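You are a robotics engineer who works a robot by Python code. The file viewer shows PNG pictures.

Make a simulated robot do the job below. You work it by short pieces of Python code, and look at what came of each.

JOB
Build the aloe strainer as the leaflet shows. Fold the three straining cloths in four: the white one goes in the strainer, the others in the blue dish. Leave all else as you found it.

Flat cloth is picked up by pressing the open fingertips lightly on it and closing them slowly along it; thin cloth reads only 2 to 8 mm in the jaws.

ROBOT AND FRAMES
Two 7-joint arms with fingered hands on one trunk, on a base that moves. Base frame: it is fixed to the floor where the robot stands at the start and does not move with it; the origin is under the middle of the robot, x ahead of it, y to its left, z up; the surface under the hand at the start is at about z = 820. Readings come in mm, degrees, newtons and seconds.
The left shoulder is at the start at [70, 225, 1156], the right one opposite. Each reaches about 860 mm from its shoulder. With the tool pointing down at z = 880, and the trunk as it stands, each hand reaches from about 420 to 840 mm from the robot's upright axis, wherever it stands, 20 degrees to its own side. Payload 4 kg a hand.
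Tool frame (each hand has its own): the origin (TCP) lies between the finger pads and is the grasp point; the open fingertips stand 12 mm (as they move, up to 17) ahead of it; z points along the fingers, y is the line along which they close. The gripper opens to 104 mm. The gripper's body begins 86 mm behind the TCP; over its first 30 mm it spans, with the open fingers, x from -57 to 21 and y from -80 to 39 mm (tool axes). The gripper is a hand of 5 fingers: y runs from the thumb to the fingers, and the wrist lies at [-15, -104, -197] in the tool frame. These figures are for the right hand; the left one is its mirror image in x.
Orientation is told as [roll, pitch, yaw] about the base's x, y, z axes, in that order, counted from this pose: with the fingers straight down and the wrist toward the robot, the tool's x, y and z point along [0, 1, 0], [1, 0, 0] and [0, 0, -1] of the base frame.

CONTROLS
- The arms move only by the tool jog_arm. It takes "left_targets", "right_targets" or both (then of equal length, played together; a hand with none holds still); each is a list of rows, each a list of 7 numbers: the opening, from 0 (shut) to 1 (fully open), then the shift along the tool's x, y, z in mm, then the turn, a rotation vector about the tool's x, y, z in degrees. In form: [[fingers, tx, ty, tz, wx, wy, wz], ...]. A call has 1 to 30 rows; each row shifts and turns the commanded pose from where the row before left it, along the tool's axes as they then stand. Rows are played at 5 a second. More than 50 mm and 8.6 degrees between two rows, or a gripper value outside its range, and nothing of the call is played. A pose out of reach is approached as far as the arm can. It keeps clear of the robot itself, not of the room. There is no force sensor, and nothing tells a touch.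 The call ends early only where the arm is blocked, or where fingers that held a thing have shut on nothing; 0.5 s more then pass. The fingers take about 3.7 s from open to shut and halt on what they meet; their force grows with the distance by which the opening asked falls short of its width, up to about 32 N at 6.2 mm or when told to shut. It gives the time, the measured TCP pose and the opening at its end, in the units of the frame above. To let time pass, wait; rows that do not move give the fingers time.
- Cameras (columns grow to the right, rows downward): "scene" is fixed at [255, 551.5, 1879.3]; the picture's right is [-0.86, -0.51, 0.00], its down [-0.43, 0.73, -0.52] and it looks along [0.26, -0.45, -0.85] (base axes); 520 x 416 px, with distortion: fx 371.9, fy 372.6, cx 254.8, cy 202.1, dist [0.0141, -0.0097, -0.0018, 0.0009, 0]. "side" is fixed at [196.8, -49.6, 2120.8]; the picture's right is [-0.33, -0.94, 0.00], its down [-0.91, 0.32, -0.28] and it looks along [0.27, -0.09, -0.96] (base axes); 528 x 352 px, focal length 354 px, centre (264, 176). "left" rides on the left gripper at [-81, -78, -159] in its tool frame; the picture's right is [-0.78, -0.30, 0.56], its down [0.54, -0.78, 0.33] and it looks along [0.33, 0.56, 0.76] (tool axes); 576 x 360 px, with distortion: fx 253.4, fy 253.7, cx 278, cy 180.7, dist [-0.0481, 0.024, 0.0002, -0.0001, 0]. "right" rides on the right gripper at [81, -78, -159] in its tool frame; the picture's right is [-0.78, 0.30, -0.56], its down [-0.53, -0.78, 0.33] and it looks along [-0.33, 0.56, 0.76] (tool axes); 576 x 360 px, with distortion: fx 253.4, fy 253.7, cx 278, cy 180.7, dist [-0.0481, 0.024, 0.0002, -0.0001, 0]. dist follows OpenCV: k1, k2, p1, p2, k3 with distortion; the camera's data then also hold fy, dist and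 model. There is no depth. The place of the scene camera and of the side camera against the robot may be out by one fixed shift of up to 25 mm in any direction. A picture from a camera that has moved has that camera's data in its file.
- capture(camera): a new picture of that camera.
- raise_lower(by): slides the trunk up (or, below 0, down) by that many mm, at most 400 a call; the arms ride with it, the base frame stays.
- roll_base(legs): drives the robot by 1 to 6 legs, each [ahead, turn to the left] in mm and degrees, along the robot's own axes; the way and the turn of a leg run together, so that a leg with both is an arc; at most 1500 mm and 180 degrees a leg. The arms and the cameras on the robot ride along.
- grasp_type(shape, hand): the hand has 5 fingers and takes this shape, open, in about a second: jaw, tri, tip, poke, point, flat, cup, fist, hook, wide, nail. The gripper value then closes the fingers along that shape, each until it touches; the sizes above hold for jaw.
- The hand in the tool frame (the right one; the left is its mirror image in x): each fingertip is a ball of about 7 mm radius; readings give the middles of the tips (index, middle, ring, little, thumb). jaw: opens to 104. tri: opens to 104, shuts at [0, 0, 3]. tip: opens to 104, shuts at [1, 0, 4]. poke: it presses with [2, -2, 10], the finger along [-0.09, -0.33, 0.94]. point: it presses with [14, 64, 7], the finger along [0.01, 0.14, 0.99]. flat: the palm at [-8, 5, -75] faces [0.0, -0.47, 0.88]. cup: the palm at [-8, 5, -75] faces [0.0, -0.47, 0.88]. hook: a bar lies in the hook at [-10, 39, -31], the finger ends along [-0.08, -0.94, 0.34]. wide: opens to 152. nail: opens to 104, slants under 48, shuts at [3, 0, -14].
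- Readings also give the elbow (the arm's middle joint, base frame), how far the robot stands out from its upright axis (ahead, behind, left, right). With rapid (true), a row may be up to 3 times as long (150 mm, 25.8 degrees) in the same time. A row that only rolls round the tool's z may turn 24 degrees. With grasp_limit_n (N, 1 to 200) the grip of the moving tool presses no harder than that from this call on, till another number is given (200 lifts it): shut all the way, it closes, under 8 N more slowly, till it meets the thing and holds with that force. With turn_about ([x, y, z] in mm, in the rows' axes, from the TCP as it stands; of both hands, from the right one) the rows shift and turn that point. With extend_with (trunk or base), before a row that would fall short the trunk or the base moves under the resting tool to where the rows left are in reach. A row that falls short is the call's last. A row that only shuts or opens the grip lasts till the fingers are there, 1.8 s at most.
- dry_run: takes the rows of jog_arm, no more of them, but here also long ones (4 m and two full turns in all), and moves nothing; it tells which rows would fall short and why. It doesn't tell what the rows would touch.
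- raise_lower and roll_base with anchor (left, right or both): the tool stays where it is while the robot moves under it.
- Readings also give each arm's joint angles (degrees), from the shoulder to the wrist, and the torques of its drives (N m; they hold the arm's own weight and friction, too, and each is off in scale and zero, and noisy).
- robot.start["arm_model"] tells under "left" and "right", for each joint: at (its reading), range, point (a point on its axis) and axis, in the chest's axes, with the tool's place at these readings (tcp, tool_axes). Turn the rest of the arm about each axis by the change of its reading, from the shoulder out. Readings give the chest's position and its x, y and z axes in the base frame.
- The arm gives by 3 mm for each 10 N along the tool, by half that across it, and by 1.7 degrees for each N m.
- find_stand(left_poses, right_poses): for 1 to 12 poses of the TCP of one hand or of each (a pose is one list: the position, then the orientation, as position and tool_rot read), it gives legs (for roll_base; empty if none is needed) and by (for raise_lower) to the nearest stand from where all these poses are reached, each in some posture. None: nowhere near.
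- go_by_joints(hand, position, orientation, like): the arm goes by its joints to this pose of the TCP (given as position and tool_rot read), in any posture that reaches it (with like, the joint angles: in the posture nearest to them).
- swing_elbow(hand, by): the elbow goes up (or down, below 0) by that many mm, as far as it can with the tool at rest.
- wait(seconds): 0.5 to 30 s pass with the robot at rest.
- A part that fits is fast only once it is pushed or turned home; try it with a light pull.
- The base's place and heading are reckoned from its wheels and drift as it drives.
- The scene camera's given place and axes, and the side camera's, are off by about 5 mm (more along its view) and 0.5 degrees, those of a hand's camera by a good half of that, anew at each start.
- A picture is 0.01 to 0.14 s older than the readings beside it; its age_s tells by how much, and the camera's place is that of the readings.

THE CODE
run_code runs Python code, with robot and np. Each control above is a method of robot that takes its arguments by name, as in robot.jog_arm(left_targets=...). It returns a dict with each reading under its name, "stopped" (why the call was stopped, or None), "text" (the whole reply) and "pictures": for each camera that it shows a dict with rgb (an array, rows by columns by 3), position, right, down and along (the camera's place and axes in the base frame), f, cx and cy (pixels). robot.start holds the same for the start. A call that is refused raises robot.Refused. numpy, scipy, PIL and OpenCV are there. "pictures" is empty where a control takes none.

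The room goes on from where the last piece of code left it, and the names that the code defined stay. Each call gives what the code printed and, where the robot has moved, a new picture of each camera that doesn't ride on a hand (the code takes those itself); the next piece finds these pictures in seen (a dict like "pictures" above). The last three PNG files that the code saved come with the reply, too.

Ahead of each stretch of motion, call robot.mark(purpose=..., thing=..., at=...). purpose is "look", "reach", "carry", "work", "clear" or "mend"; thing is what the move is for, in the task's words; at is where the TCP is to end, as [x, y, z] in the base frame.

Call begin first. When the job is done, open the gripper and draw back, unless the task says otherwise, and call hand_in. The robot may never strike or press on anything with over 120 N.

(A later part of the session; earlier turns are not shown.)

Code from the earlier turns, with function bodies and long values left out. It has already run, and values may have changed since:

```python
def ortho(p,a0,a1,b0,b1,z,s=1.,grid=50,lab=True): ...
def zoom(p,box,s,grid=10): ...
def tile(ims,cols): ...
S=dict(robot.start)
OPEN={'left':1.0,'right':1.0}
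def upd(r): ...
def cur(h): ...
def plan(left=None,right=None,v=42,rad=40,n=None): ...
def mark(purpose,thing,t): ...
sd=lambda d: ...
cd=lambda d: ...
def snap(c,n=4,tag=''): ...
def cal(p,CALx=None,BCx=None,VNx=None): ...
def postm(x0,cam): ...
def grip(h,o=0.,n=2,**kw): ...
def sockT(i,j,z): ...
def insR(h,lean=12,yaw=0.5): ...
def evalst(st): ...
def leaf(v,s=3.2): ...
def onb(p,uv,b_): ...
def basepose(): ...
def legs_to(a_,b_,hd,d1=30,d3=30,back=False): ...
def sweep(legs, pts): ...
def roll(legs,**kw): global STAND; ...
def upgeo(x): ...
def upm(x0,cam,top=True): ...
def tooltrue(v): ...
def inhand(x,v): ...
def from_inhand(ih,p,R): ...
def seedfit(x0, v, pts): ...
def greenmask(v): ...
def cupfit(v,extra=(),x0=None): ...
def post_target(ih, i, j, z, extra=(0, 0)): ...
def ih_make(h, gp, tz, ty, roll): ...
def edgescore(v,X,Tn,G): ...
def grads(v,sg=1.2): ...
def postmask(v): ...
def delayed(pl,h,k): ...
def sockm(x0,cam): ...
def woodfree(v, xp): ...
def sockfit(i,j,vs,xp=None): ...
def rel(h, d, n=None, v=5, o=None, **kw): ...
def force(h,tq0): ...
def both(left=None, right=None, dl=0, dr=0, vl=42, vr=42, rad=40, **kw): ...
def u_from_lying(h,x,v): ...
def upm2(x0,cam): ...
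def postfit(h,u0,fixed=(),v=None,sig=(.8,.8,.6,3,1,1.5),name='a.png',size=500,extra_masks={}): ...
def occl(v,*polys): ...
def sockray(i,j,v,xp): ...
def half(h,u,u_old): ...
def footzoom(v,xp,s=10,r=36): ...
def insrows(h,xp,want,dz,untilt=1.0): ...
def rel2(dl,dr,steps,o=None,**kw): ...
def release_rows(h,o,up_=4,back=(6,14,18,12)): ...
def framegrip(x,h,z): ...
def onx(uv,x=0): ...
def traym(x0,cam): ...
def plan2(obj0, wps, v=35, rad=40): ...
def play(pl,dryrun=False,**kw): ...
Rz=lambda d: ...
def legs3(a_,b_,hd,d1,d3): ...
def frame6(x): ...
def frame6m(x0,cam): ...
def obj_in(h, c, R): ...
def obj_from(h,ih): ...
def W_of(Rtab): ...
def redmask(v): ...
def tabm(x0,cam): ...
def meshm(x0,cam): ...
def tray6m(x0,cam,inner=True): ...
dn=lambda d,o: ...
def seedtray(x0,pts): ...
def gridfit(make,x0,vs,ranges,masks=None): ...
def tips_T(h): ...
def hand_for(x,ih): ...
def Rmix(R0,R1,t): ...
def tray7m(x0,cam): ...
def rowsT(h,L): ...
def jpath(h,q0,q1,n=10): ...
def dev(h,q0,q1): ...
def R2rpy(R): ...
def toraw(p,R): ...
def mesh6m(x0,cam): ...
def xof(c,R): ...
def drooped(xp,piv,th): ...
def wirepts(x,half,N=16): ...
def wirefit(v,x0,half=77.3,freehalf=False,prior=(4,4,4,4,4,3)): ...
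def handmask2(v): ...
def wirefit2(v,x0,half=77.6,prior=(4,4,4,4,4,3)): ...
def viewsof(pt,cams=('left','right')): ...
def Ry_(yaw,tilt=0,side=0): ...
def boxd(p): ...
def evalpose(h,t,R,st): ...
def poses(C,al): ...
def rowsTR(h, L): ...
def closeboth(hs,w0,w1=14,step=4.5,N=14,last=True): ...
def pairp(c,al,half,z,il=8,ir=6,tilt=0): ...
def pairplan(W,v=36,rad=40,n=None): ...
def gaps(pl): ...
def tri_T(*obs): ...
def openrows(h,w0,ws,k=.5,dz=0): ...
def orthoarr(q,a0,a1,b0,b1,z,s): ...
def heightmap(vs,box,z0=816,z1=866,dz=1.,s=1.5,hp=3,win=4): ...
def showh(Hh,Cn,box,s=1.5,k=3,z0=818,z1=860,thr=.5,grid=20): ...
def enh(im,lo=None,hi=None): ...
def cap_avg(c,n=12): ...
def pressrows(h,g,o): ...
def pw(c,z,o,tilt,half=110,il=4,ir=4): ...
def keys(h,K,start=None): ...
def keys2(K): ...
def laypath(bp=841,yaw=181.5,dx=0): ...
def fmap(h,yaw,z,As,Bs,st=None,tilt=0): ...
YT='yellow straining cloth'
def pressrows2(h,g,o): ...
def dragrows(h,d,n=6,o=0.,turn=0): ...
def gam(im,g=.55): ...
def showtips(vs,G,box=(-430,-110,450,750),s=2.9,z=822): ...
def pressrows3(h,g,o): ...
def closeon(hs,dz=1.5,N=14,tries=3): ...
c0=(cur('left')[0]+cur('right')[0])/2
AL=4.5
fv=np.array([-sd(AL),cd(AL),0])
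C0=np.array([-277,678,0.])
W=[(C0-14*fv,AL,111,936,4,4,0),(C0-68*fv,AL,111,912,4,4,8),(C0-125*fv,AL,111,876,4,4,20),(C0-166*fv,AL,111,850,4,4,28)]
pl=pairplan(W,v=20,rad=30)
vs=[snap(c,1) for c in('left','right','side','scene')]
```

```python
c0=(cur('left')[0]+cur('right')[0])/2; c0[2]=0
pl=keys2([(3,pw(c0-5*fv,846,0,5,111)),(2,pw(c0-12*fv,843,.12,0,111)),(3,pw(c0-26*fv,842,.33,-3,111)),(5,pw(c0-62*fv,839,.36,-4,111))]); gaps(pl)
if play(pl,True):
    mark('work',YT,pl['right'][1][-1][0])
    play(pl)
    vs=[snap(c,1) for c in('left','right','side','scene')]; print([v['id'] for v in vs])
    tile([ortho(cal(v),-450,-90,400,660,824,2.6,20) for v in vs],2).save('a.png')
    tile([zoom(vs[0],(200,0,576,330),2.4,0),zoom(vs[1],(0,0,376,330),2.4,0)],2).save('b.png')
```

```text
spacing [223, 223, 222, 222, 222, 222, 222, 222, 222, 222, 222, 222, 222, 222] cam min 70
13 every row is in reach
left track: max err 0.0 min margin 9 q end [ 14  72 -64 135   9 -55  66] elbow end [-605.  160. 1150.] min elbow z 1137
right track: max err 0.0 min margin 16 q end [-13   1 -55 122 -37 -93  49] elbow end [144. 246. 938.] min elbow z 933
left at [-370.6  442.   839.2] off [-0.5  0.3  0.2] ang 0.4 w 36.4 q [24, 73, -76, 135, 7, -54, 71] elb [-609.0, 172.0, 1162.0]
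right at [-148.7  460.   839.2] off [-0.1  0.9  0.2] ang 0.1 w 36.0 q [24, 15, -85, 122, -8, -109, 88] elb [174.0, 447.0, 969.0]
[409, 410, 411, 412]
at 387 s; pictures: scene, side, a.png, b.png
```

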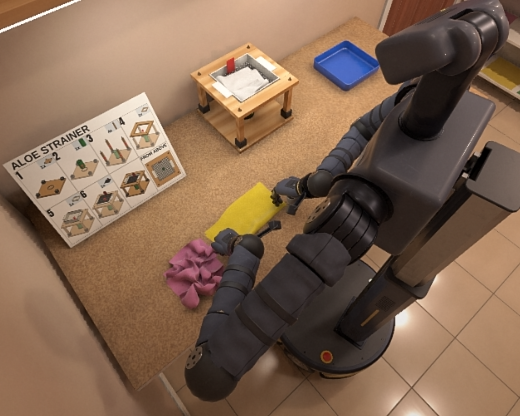

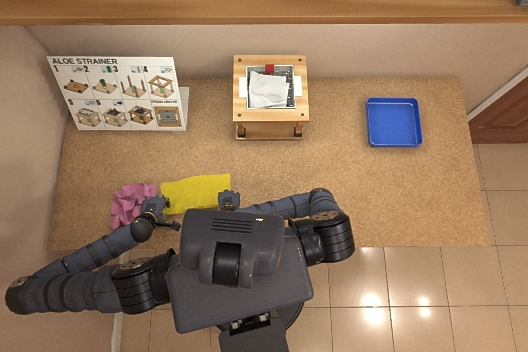

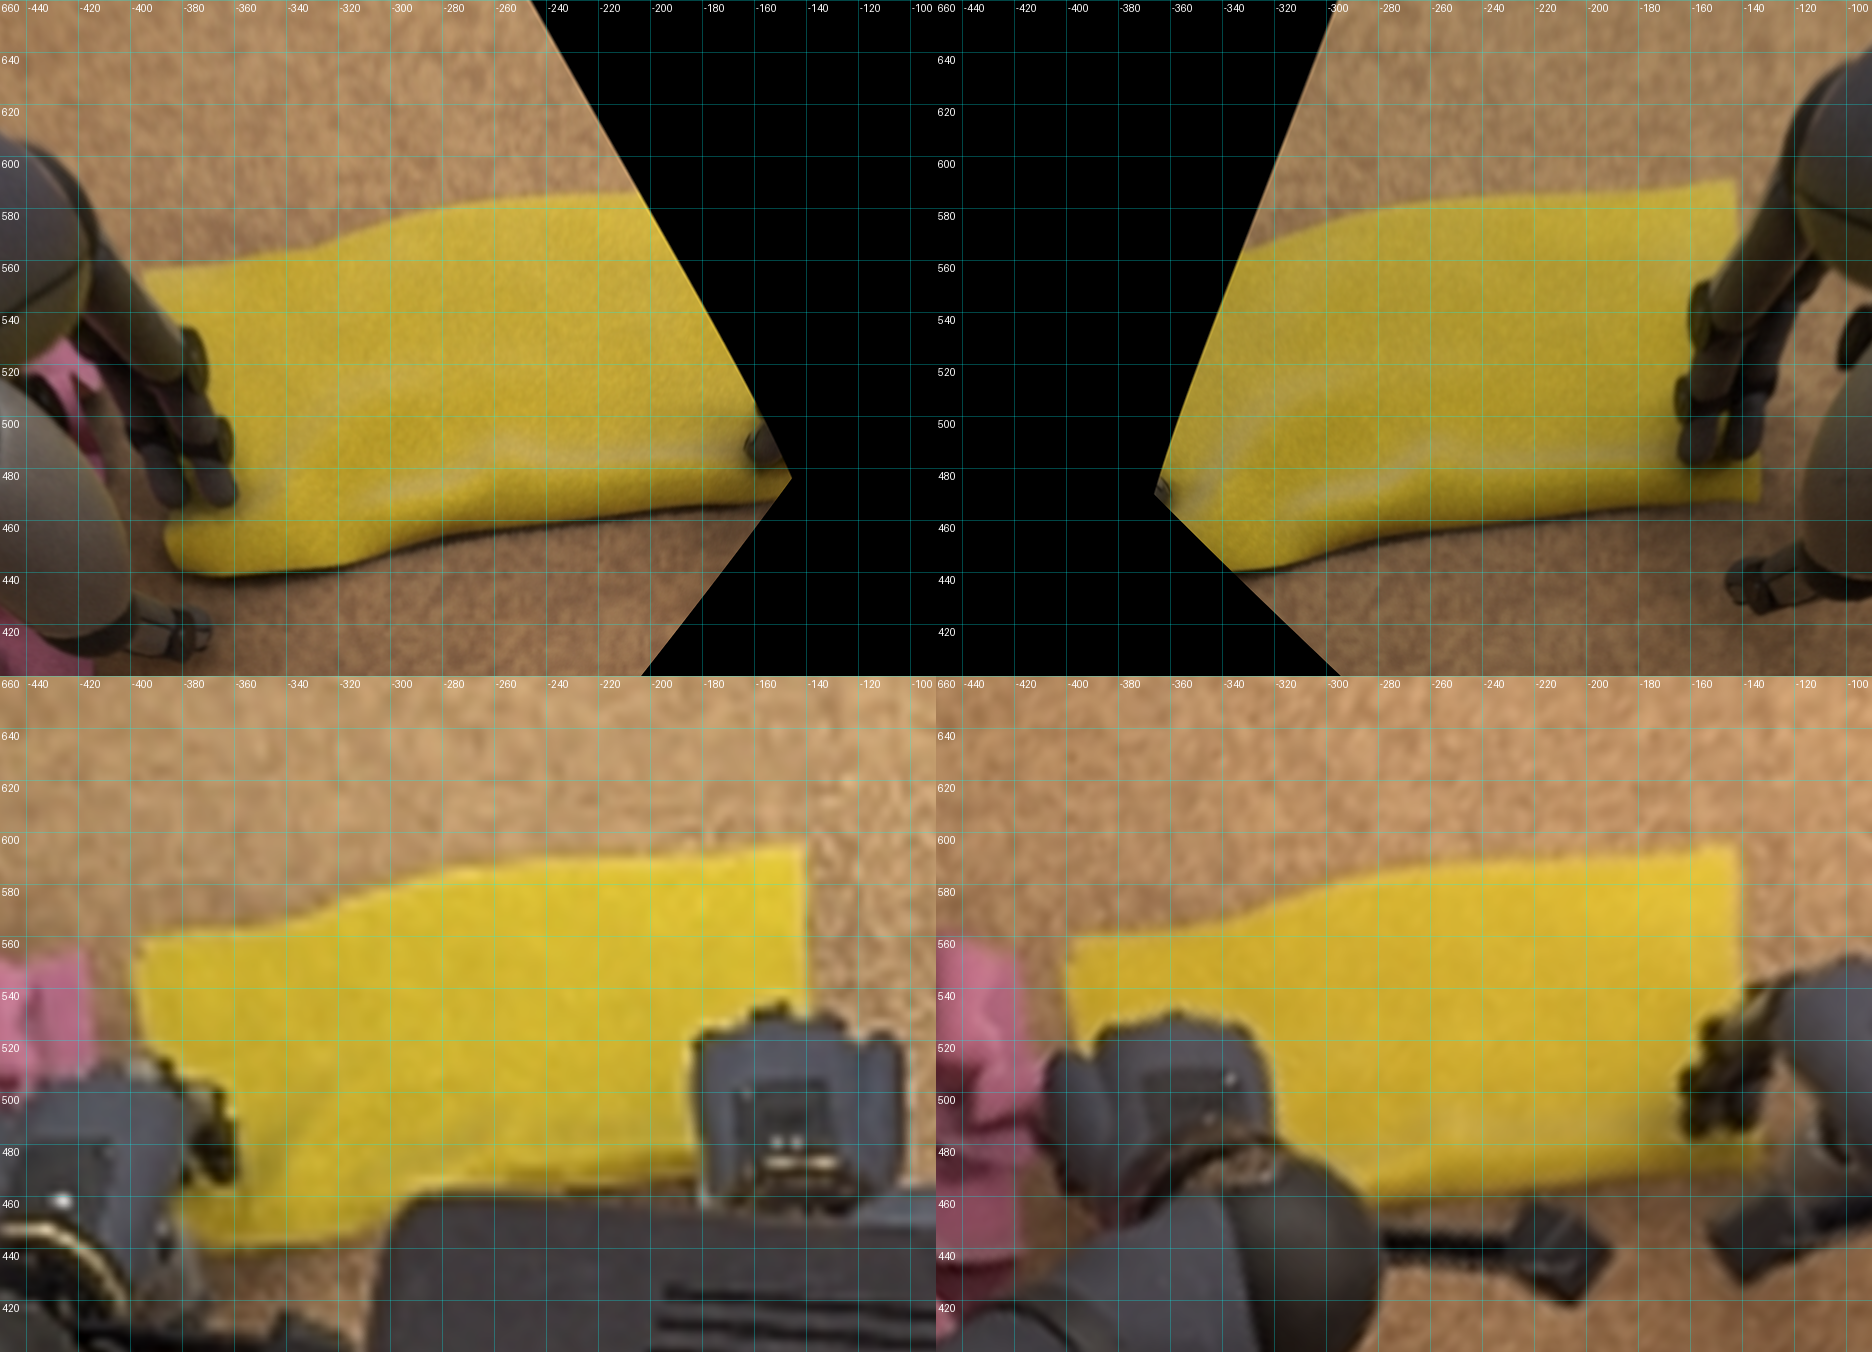

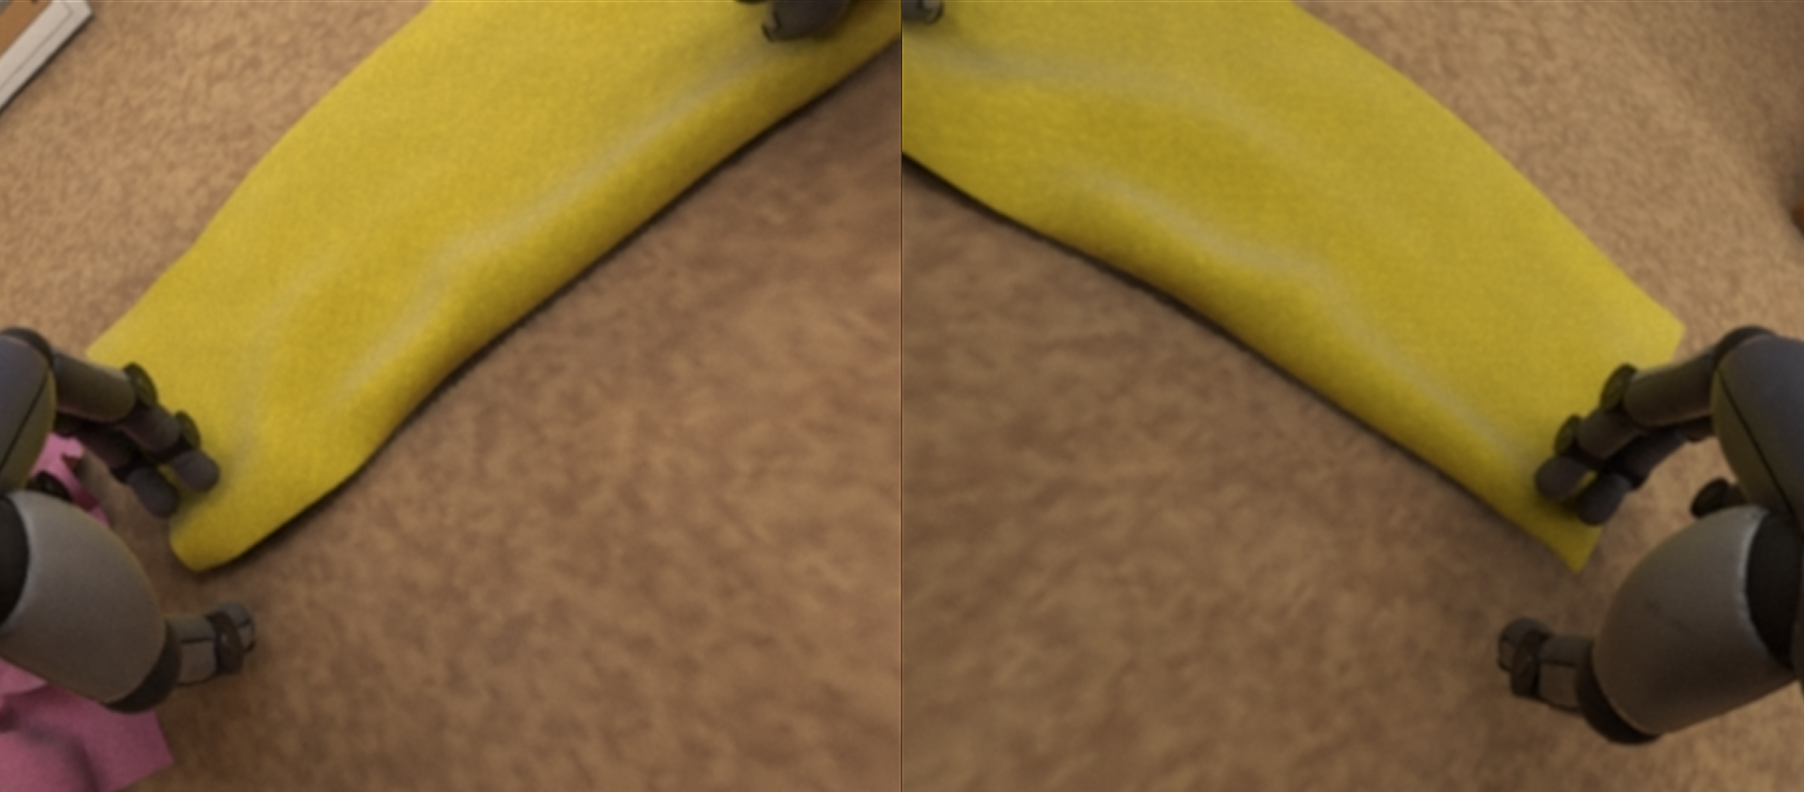

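```python
pL,RL=cur('left'); pR,RR=cur('right')
o2=70/104; g2=np.array([-262.5,500,831.]); R2=Ry_(185,1.6)
mark('reach',YT,g2)
wl=[(pL+[0,2,30],RL,.36),(np.array([-440,520,925.]),Ry_(82),.3)]
wr=[(pR+[-3,2,26],Ry_(104),.4),(g2+[30,-4,44],Ry_(165),o2),(g2+[0,0,20],R2,o2)]
pl=plan(left=wl,right=wr,rad=25,v=40); gaps(pl)
if play(pl,True):
    play(pl)
    vs=[snap(c,1) for c in('left','right','side','scene')]; print([v['id'] for v in vs])
    showtips(vs,{'right':g2},box=(-440,-100,400,640),s=2.7,z=824).save('a.png')
```

```text
spacing [223, 221, 218, 210, 205, 202, 199, 197, 195, 193, 192, 191, 190, 191, 193, 193] cam min 71
15 every row is in reach
left track: max err 0.0 min margin 5 q end [ 31  81 -58 129  44 -43  39] elbow end [-621.  163. 1211.] min elbow z 1164
right track: max err 0.0 min margin 6 q end [ 43  16 -80 104  45 -56   1] elbow end [ 156.  543. 1032.] min elbow z 944
left at [-440.2  520.7  924.4] off [-0.2  0.7 -0.6] ang 0.5 w 32.0 q [40, 82, -67, 129, 44, -43, 40] elb [-621.0, 167.0, 1217.0]
right at [-262.6  500.6  851.3] off [-0.1  0.6  0.3] ang 0.4 w 70.6 q [57, 16, -96, 104, 47, -47, 14] elb [151.0, 581.0, 1088.0]
[413, 414, 415, 416]
at 390 s; pictures: scene, side, a.png
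```

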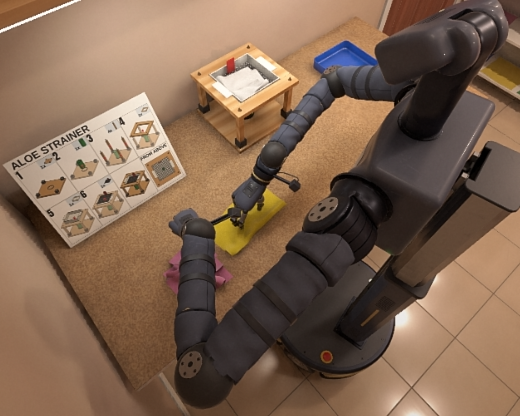

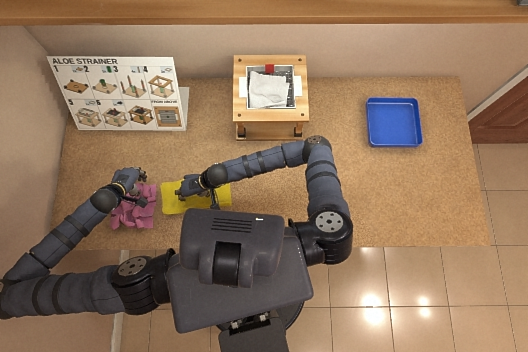

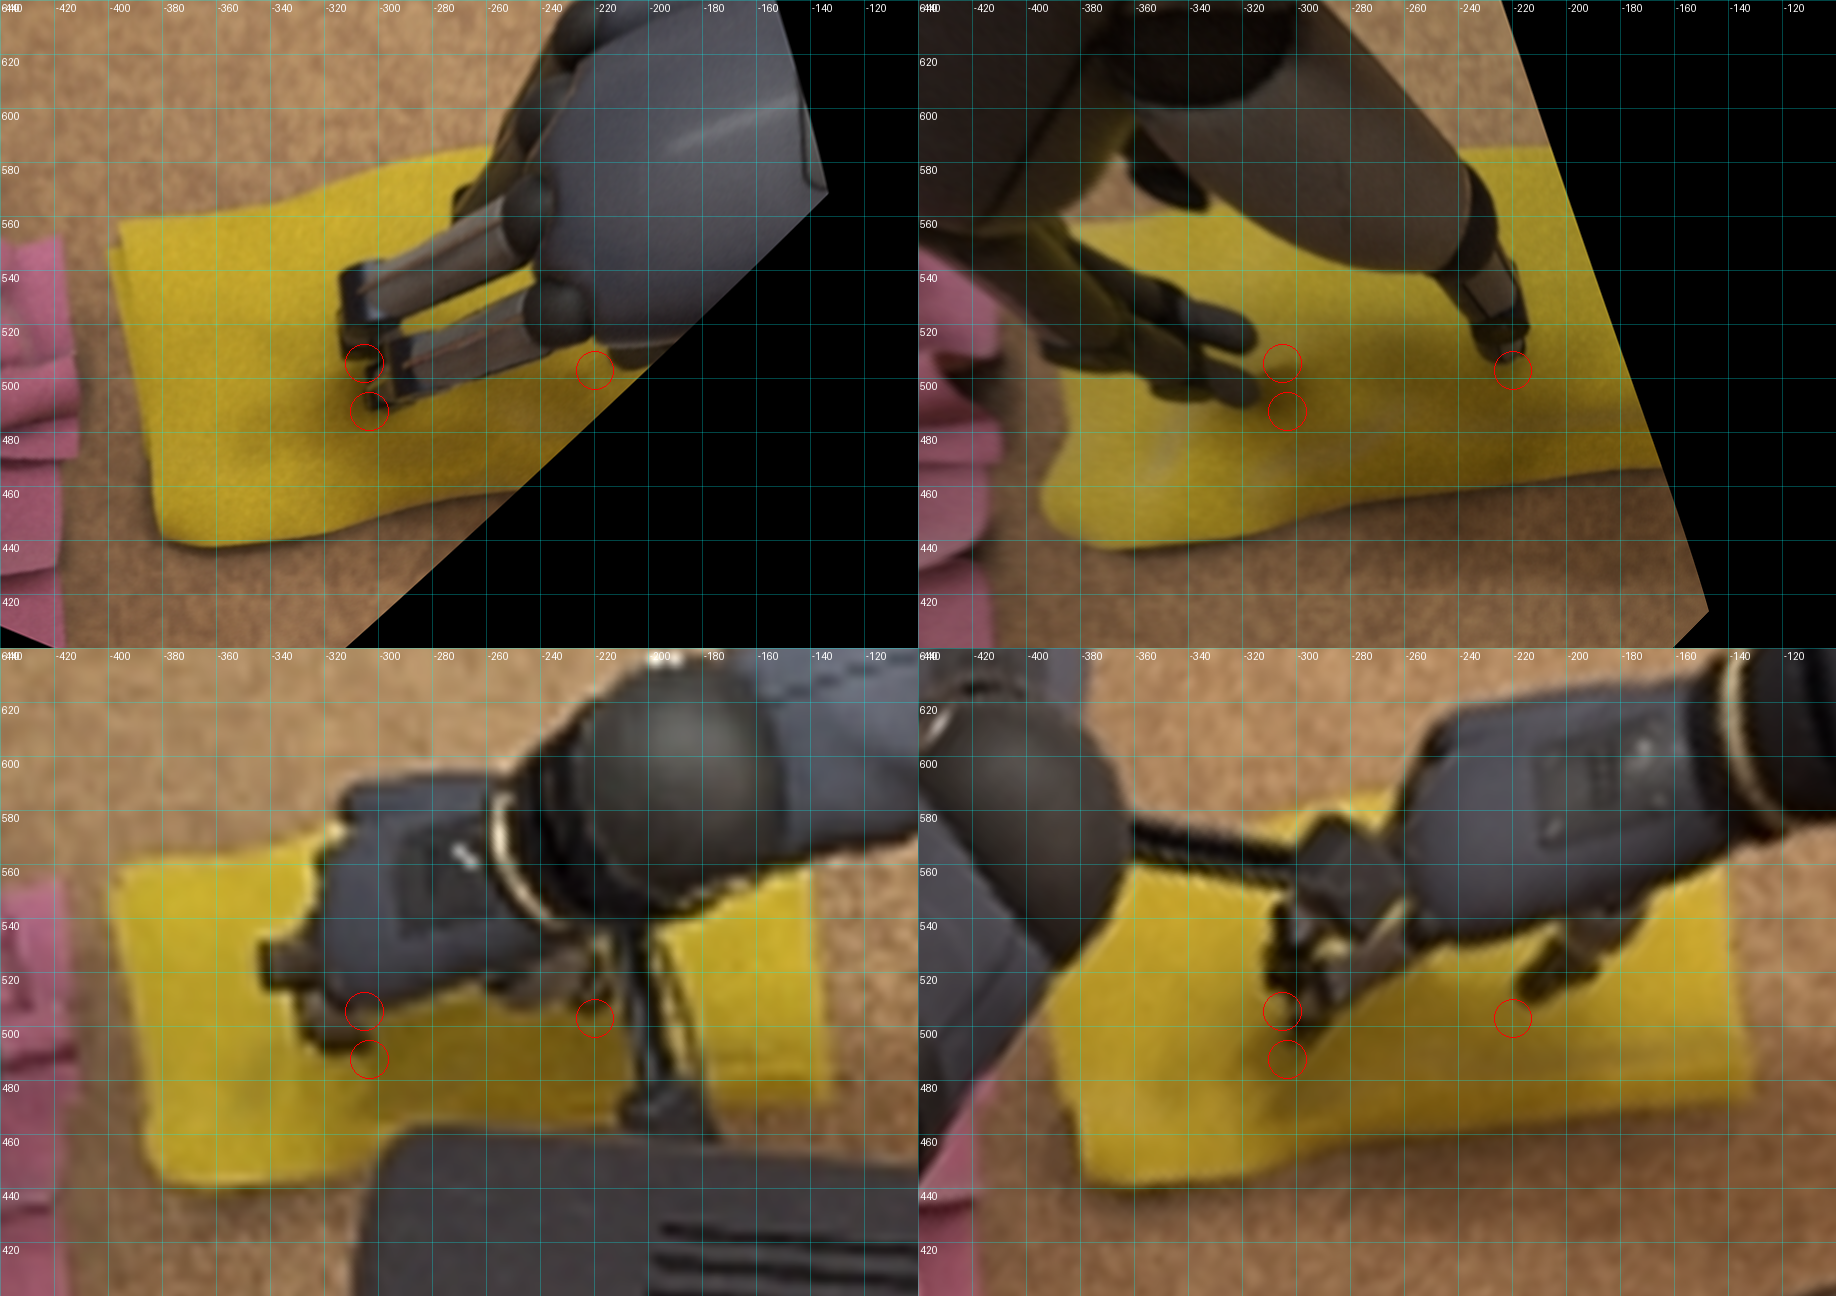

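```python
def closeon(hs,dz=1.8,N=16,tries=3,first=0.):
    for k in range(tries):
        A={}
        n=max(1,int(np.ceil((max(S[h+'_width'] for h in hs)-22)/9)))
        for h in hs:
            w0=S[h+'_width']; ws=np.linspace(w0,min(22,w0),n+1)[1:]
            A[h+'_targets']=[[float(w/104),0,0,float((dz if k else first) if i==0 else 0),0,0,0] for i,w in enumerate(ws)]+[[0,0,0,0,0,0,0]]
        r=upd(robot.jog_arm(**A,grasp_limit_n=N))
        for h in hs: OPEN[h]=0; print(h,S[h+'_width'],[S[h+'_fingertips'][j] for j in(0,1,4)],cur(h)[0])
        if not r['stopped']: break
    return r
tqR=np.array(S['right_joint torques']); g2=np.array([-263,499,831.])
upd(robot.jog_arm(right_targets=pressrows('right',g2,o2)))
print(cur('right')[0],force('right',tqR))
mark('work',YT,g2)
closeon(('right',))
vs=[snap(c,1) for c in('left','right','side','scene')]; print([v['id'] for v in vs])
tile([ortho(cal(v),-440,-100,400,640,824,2.7,20) for v in vs],2).save('a.png')
tile([gam(zoom(vs[0],(330,0,576,250),3.7,0),.75),gam(zoom(vs[1],(150,100,400,350),3.7,0),.75)],2).save('b.png')
```

```text
[-263.5  498.6  833. ] [1.5 0.9 6.9]
STOPPED: stopped in row 2 (right hand): the held thing left the tool; the commanded pose is now the measured one
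right 60.8 [[9.3, 34.3, 3.7], [-9.2, 34.9, 4.4], [-0.4, -41.0, 3.5]] [-264.7  498.2  833.1]
right 54.7 [[9.3, 34.3, 3.7], [-9.2, 34.9, 4.4], [0.4, -34.4, 2.9]] [-263.9  498.7  833. ]
[417, 418, 419, 420]
at 418 s; pictures: scene, side, a.png, b.png
```

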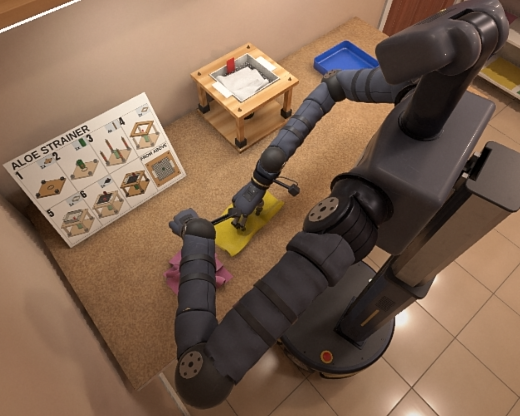

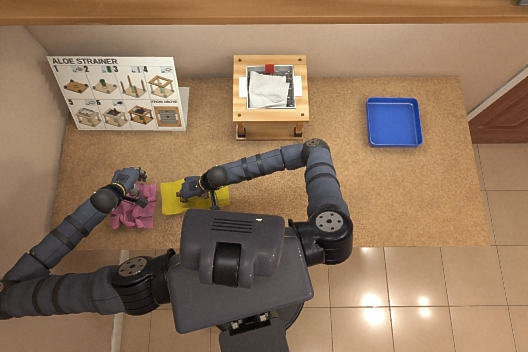

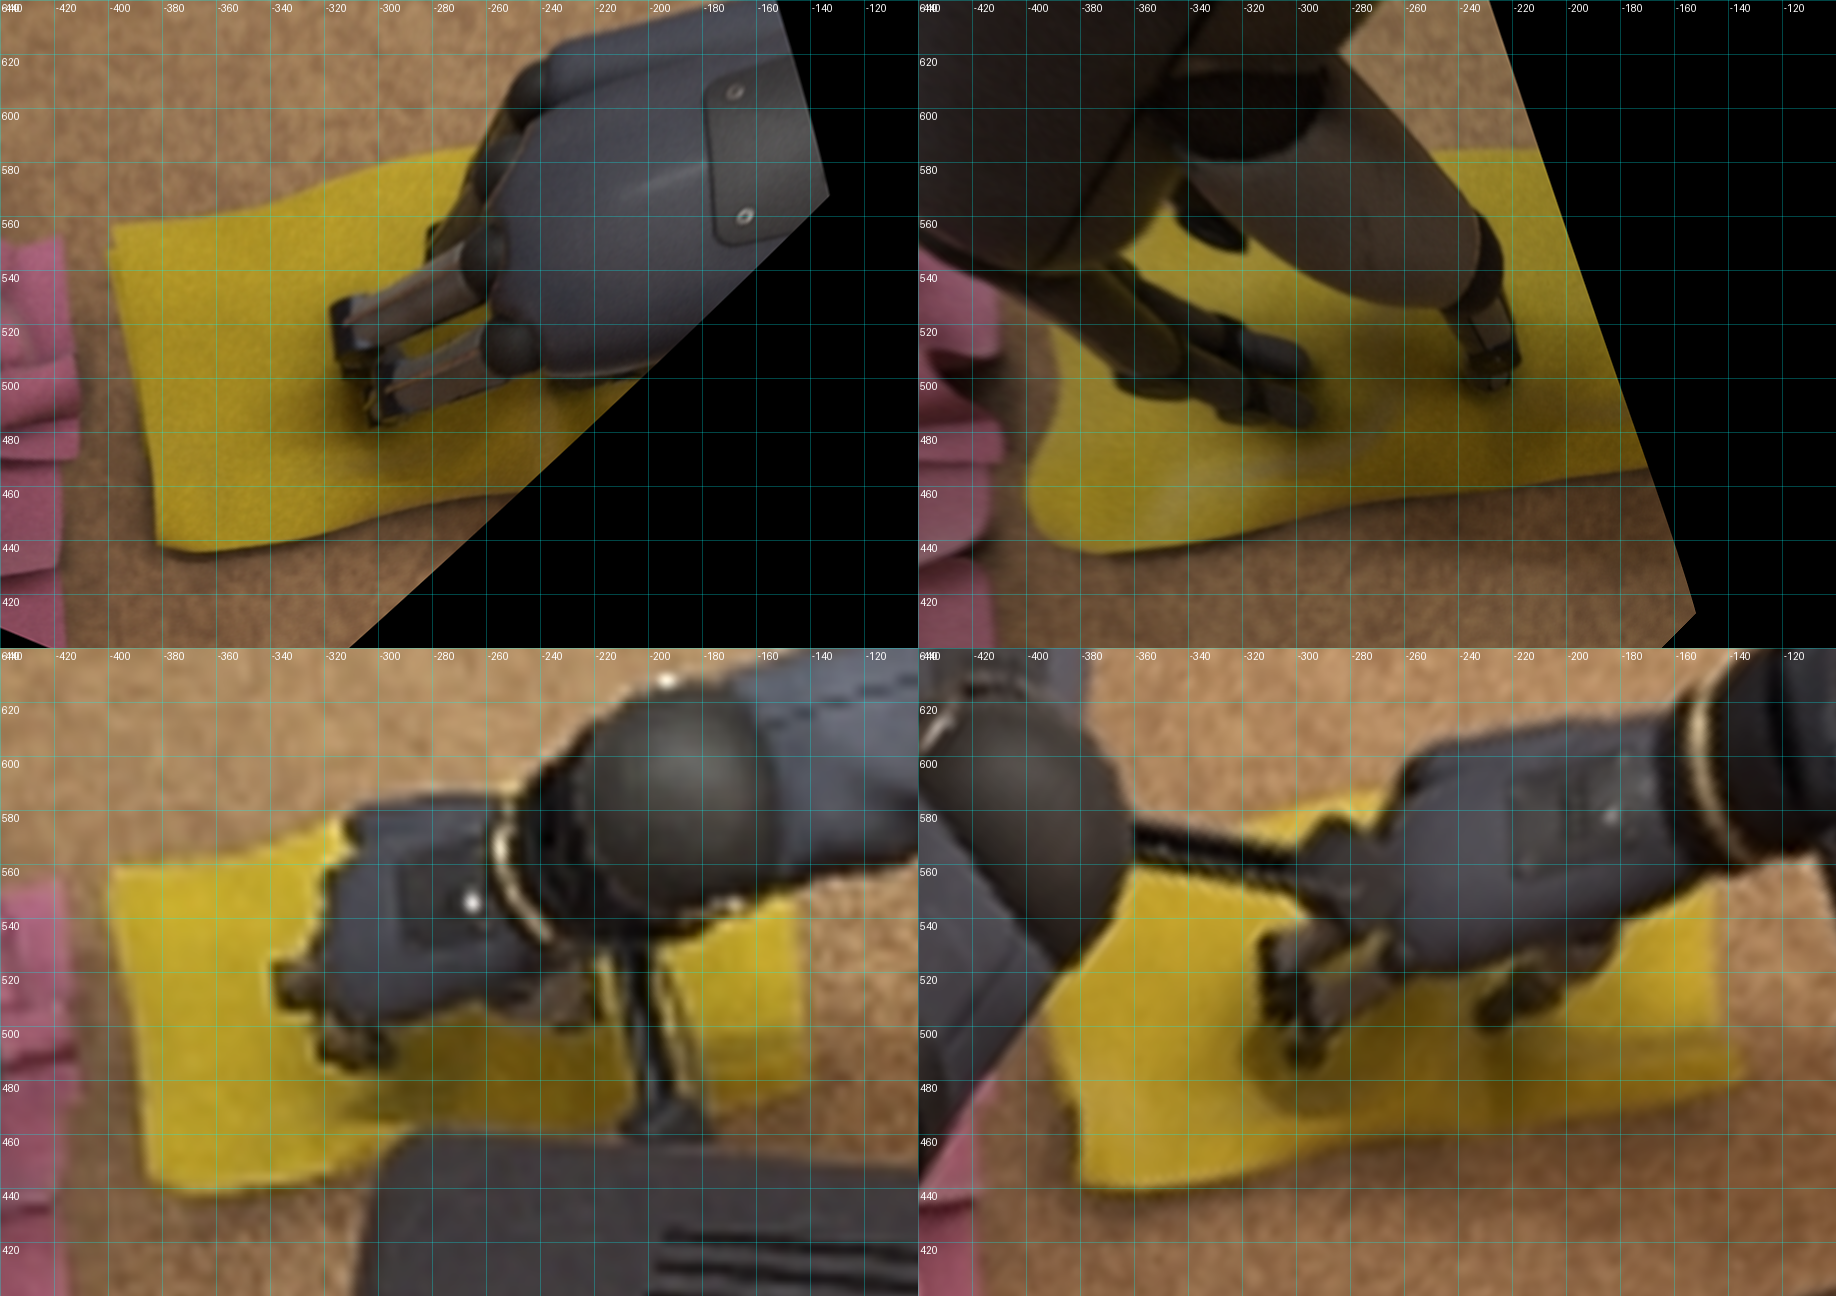

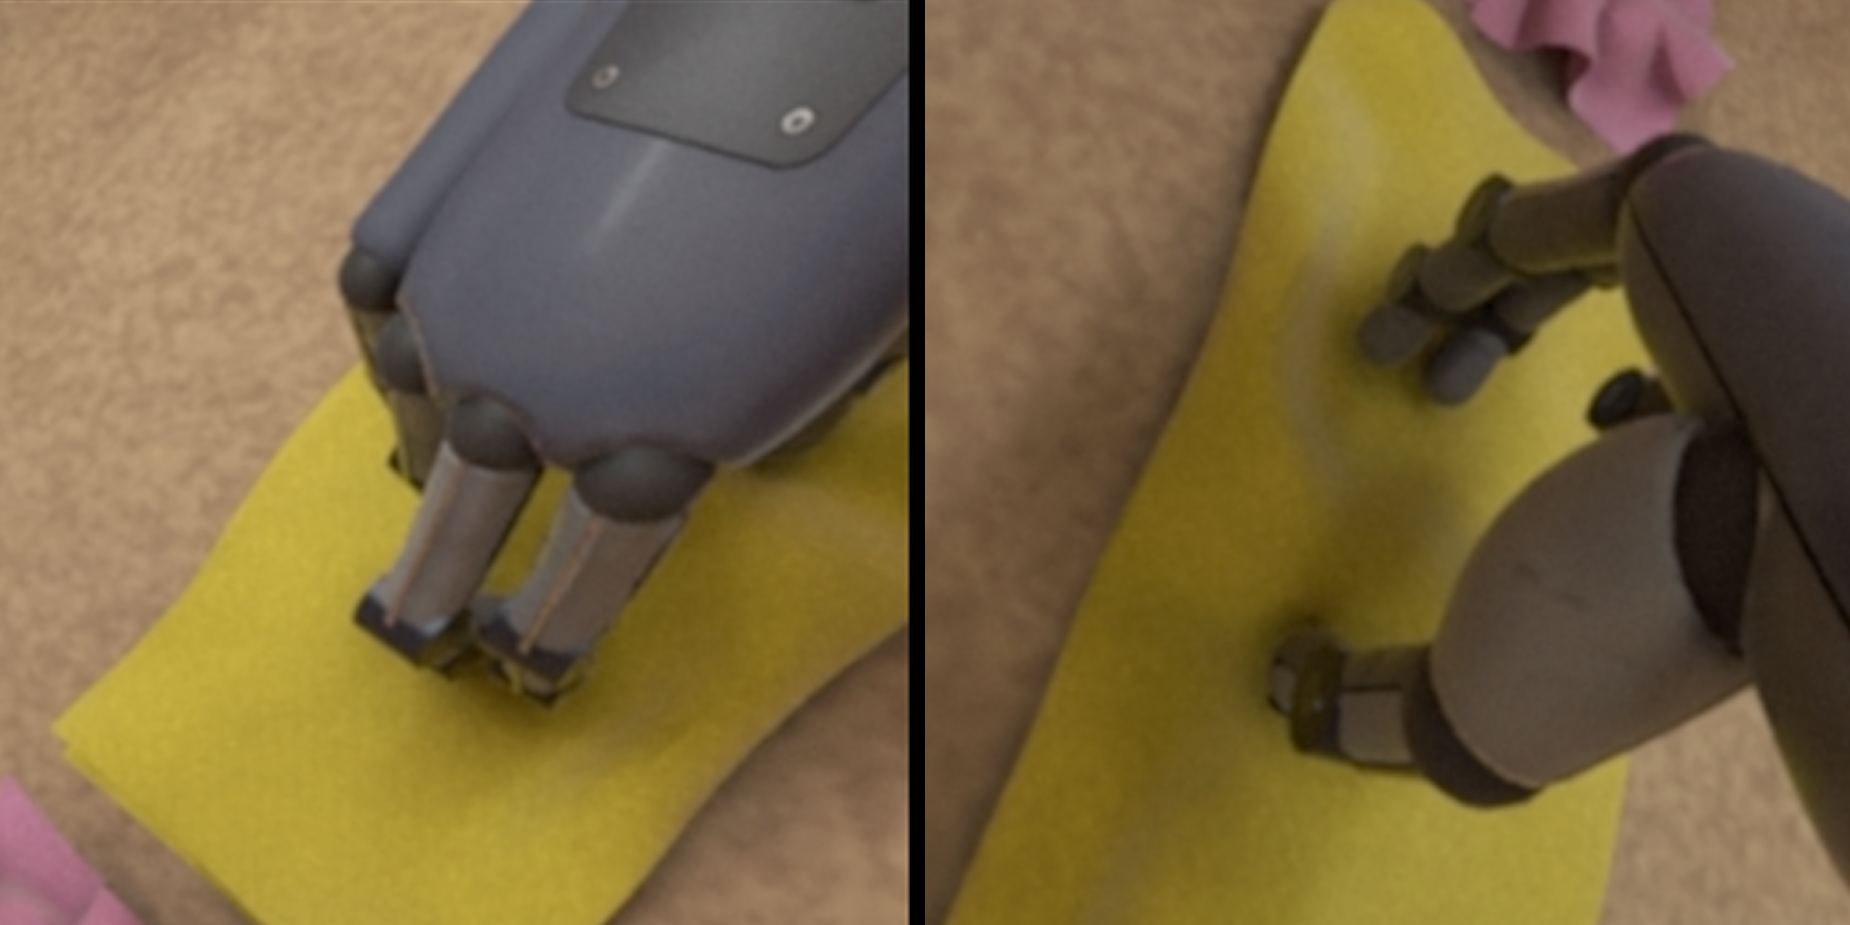

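```python
print(force('right',tqR))
r=upd(robot.jog_arm(right_targets=[[20/104,0,0,-.5,0,0,0],[20/104,0,0,0,0,0,0]],grasp_limit_n=32)); OPEN['right']=20/104
print(r['stopped'],S['right_width'],[S['right_fingertips'][j] for j in(0,1,4)],cur('right')[0],force('right',tqR),S['t'] if 't' in S else '')
v=snap('right',1); gam(zoom(v,(150,100,400,350),3.7,0),.75).save('b.png')
```

```text
[0.5 0.4 3.6]
None 55.1 [[9.3, 34.3, 3.7], [-9.2, 34.9, 4.4], [0.4, -34.4, 2.9]] [-264.   498.7  833.3] [-0.6  1.1  2.4] 423.5
at 424 s; pictures: scene, side, b.png
```

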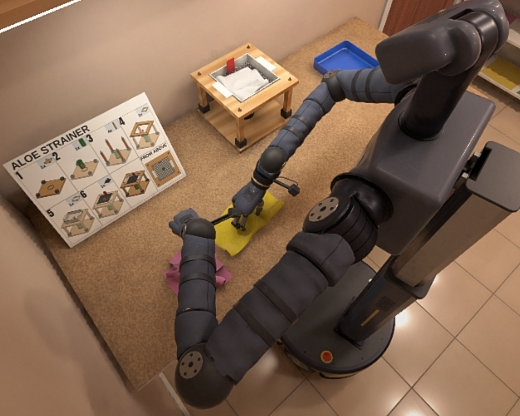

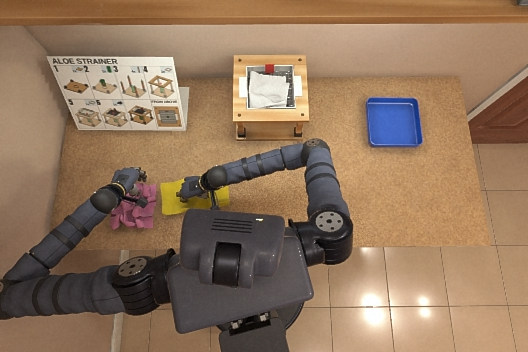

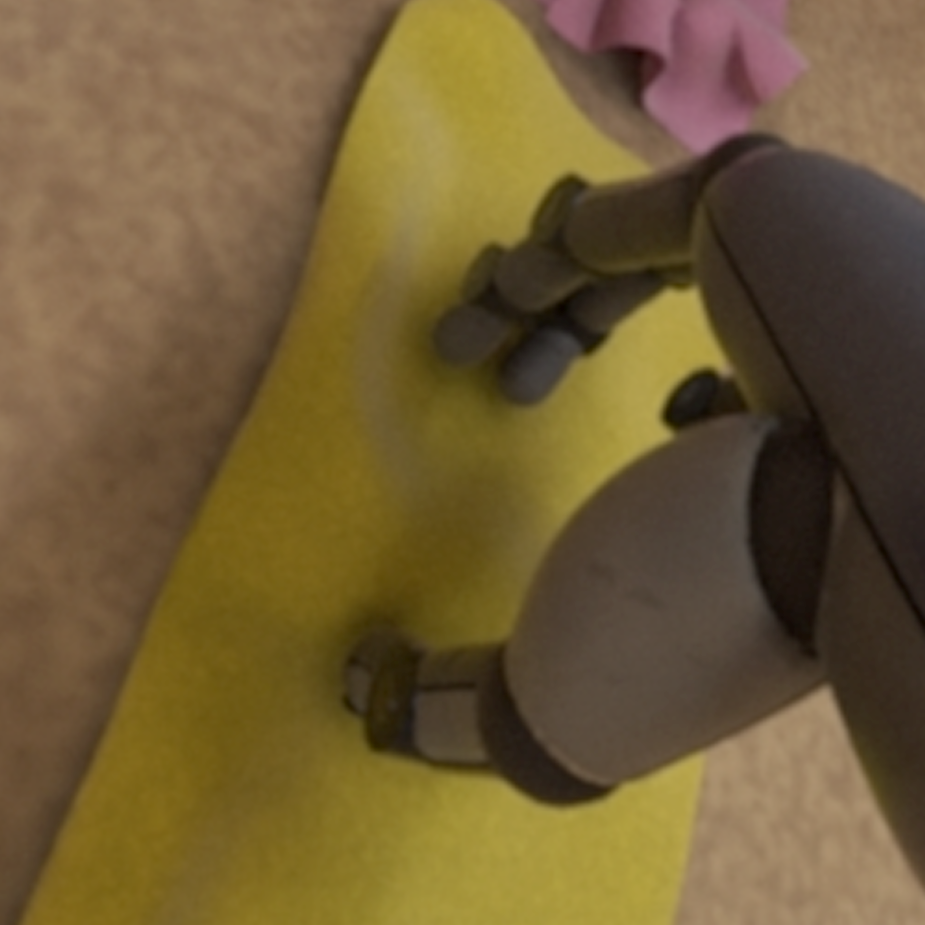

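```python
g2=np.array([-265.5,497,831.9]); R2=Ry_(185,.6); o2=66/104
OPEN['right']=S['right_width']/104
mark('mend',YT,g2)
p,R=cur('right')
pl={'right':keys('right',[(1,p+[0,0,7],R,OPEN['right']),(2,g2+[0,0,8],R2,o2),(1,g2+[0,0,6],R2,o2)])}
r=play(pl,grasp_limit_n=16); print(r['stopped'],[S['right_fingertips'][j] for j in(0,1,4)])
tqR=np.array(S['right_joint torques'])
upd(robot.jog_arm(right_targets=pressrows('right',g2,o2)))
print(cur('right')[0],force('right',tqR),S['t'])
mark('work',YT,g2)
r=upd(robot.jog_arm(right_targets=[[float(w/104),0,0,0,0,0,0] for w in np.arange(62,41,-4.)])); OPEN['right']=42/104
print(r['stopped'],S['right_width'],[S['right_fingertips'][j] for j in(0,1,4)],cur('right')[0],force('right',tqR),S['t'])
vs=[snap(c,1) for c in('left','right')]; print([v['id'] for v in vs])
tile([ortho(cal(v),-440,-100,400,640,824,2.7,20) for v in vs],2).save('a.png')
gam(zoom(vs[1],(150,100,400,350),3.7,0),.75).save('b.png')
```

```text
right at [-265.6  497.2  836.5] off [-0.1  0.2 -1.4] ang 0.1 w 69.1 q [56, 15, -96, 102, 46, -46, 13] elb [144.0, 577.0, 1081.0]
None [[8.1, 40.2, 3.7], [-8.8, 39.2, 3.5], [-0.5, -40.7, 3.4]]
[-265.   496.9  833.1] [-0.6  0.8  0.5] 425.7
None 25.2 [[7.5, 18.6, 2.7], [-8.4, 18.4, 3.0], [-0.2, -14.1, 1.4]] [-265.5  496.8  831.9] [-3.6  0.8 -2.9] 429.1
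[422, 423]
at 429 s; pictures: scene, side, a.png, b.png
```

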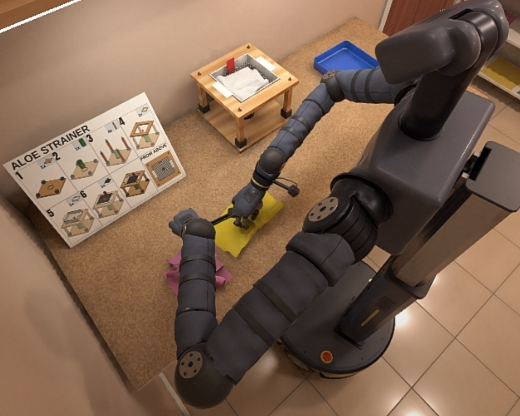

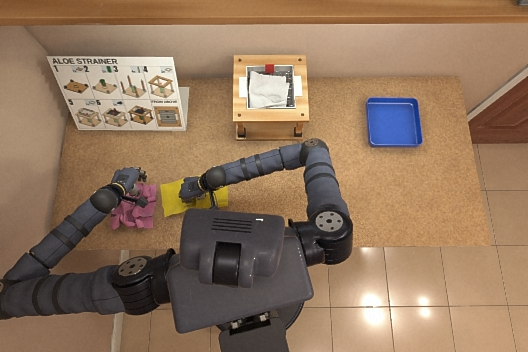

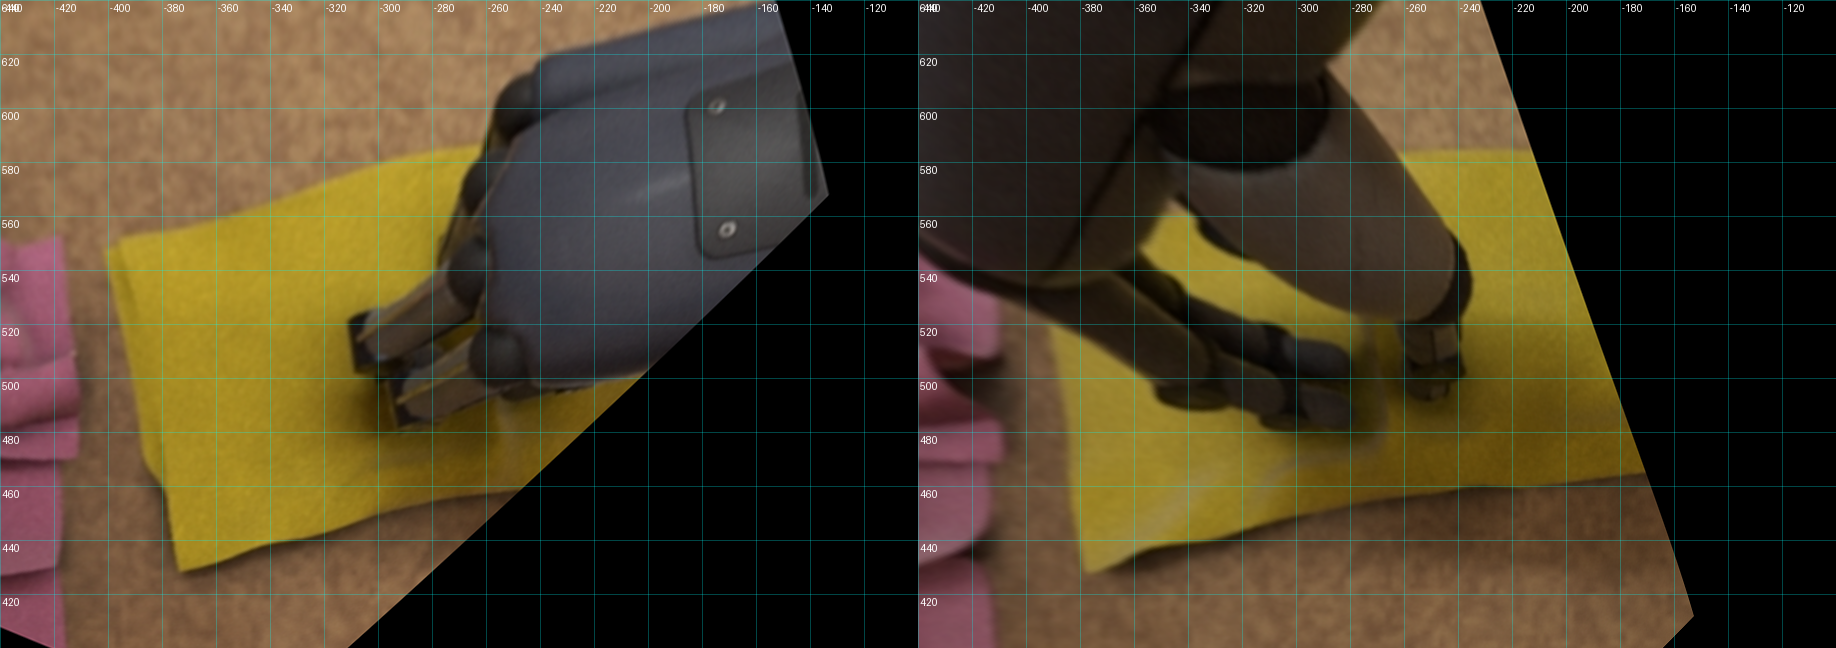

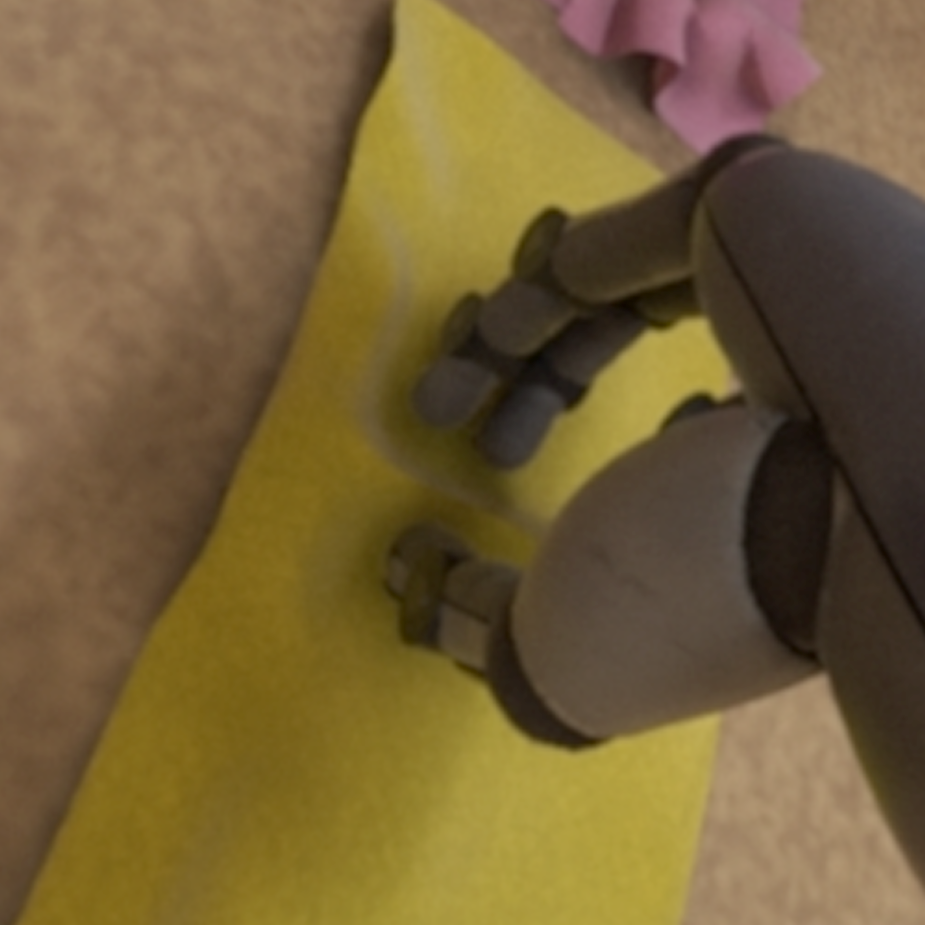

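```python
g2=np.array([-261,475,830.8]); R2=Ry_(186,.9); o2=72/104
OPEN['right']=S['right_width']/104
mark('mend',YT,g2)
p,R=cur('right')
pl={'right':keys('right',[(1,p+[0,0,9],R,OPEN['right']+.03),(7,g2+[0,0,14],R2,o2),(1,g2+[0,0,10],R2,o2)])}
r=play(pl,grasp_limit_n=14); print(r['stopped'],[S['right_fingertips'][j] for j in(0,1,4)])
vs=[snap(c,1) for c in('left','right')]; print([v['id'] for v in vs])
showtips(vs,{'right':g2},box=(-440,-100,400,640),s=2.7,z=824).save('a.png')
```

```text
right at [-260.9  474.7  840.3] off [ 0.1 -0.3 -0.5] ang 0.3 w 70.2 q [54, 16, -96, 106, 43, -48, 16] elb [148.0, 572.0, 1074.0]
None [[9.2, 43.1, 3.5], [-8.6, 42.9, 4.2], [-0.2, -43.9, 3.0]]
[424, 425]
at 432 s; pictures: scene, side, a.png
```

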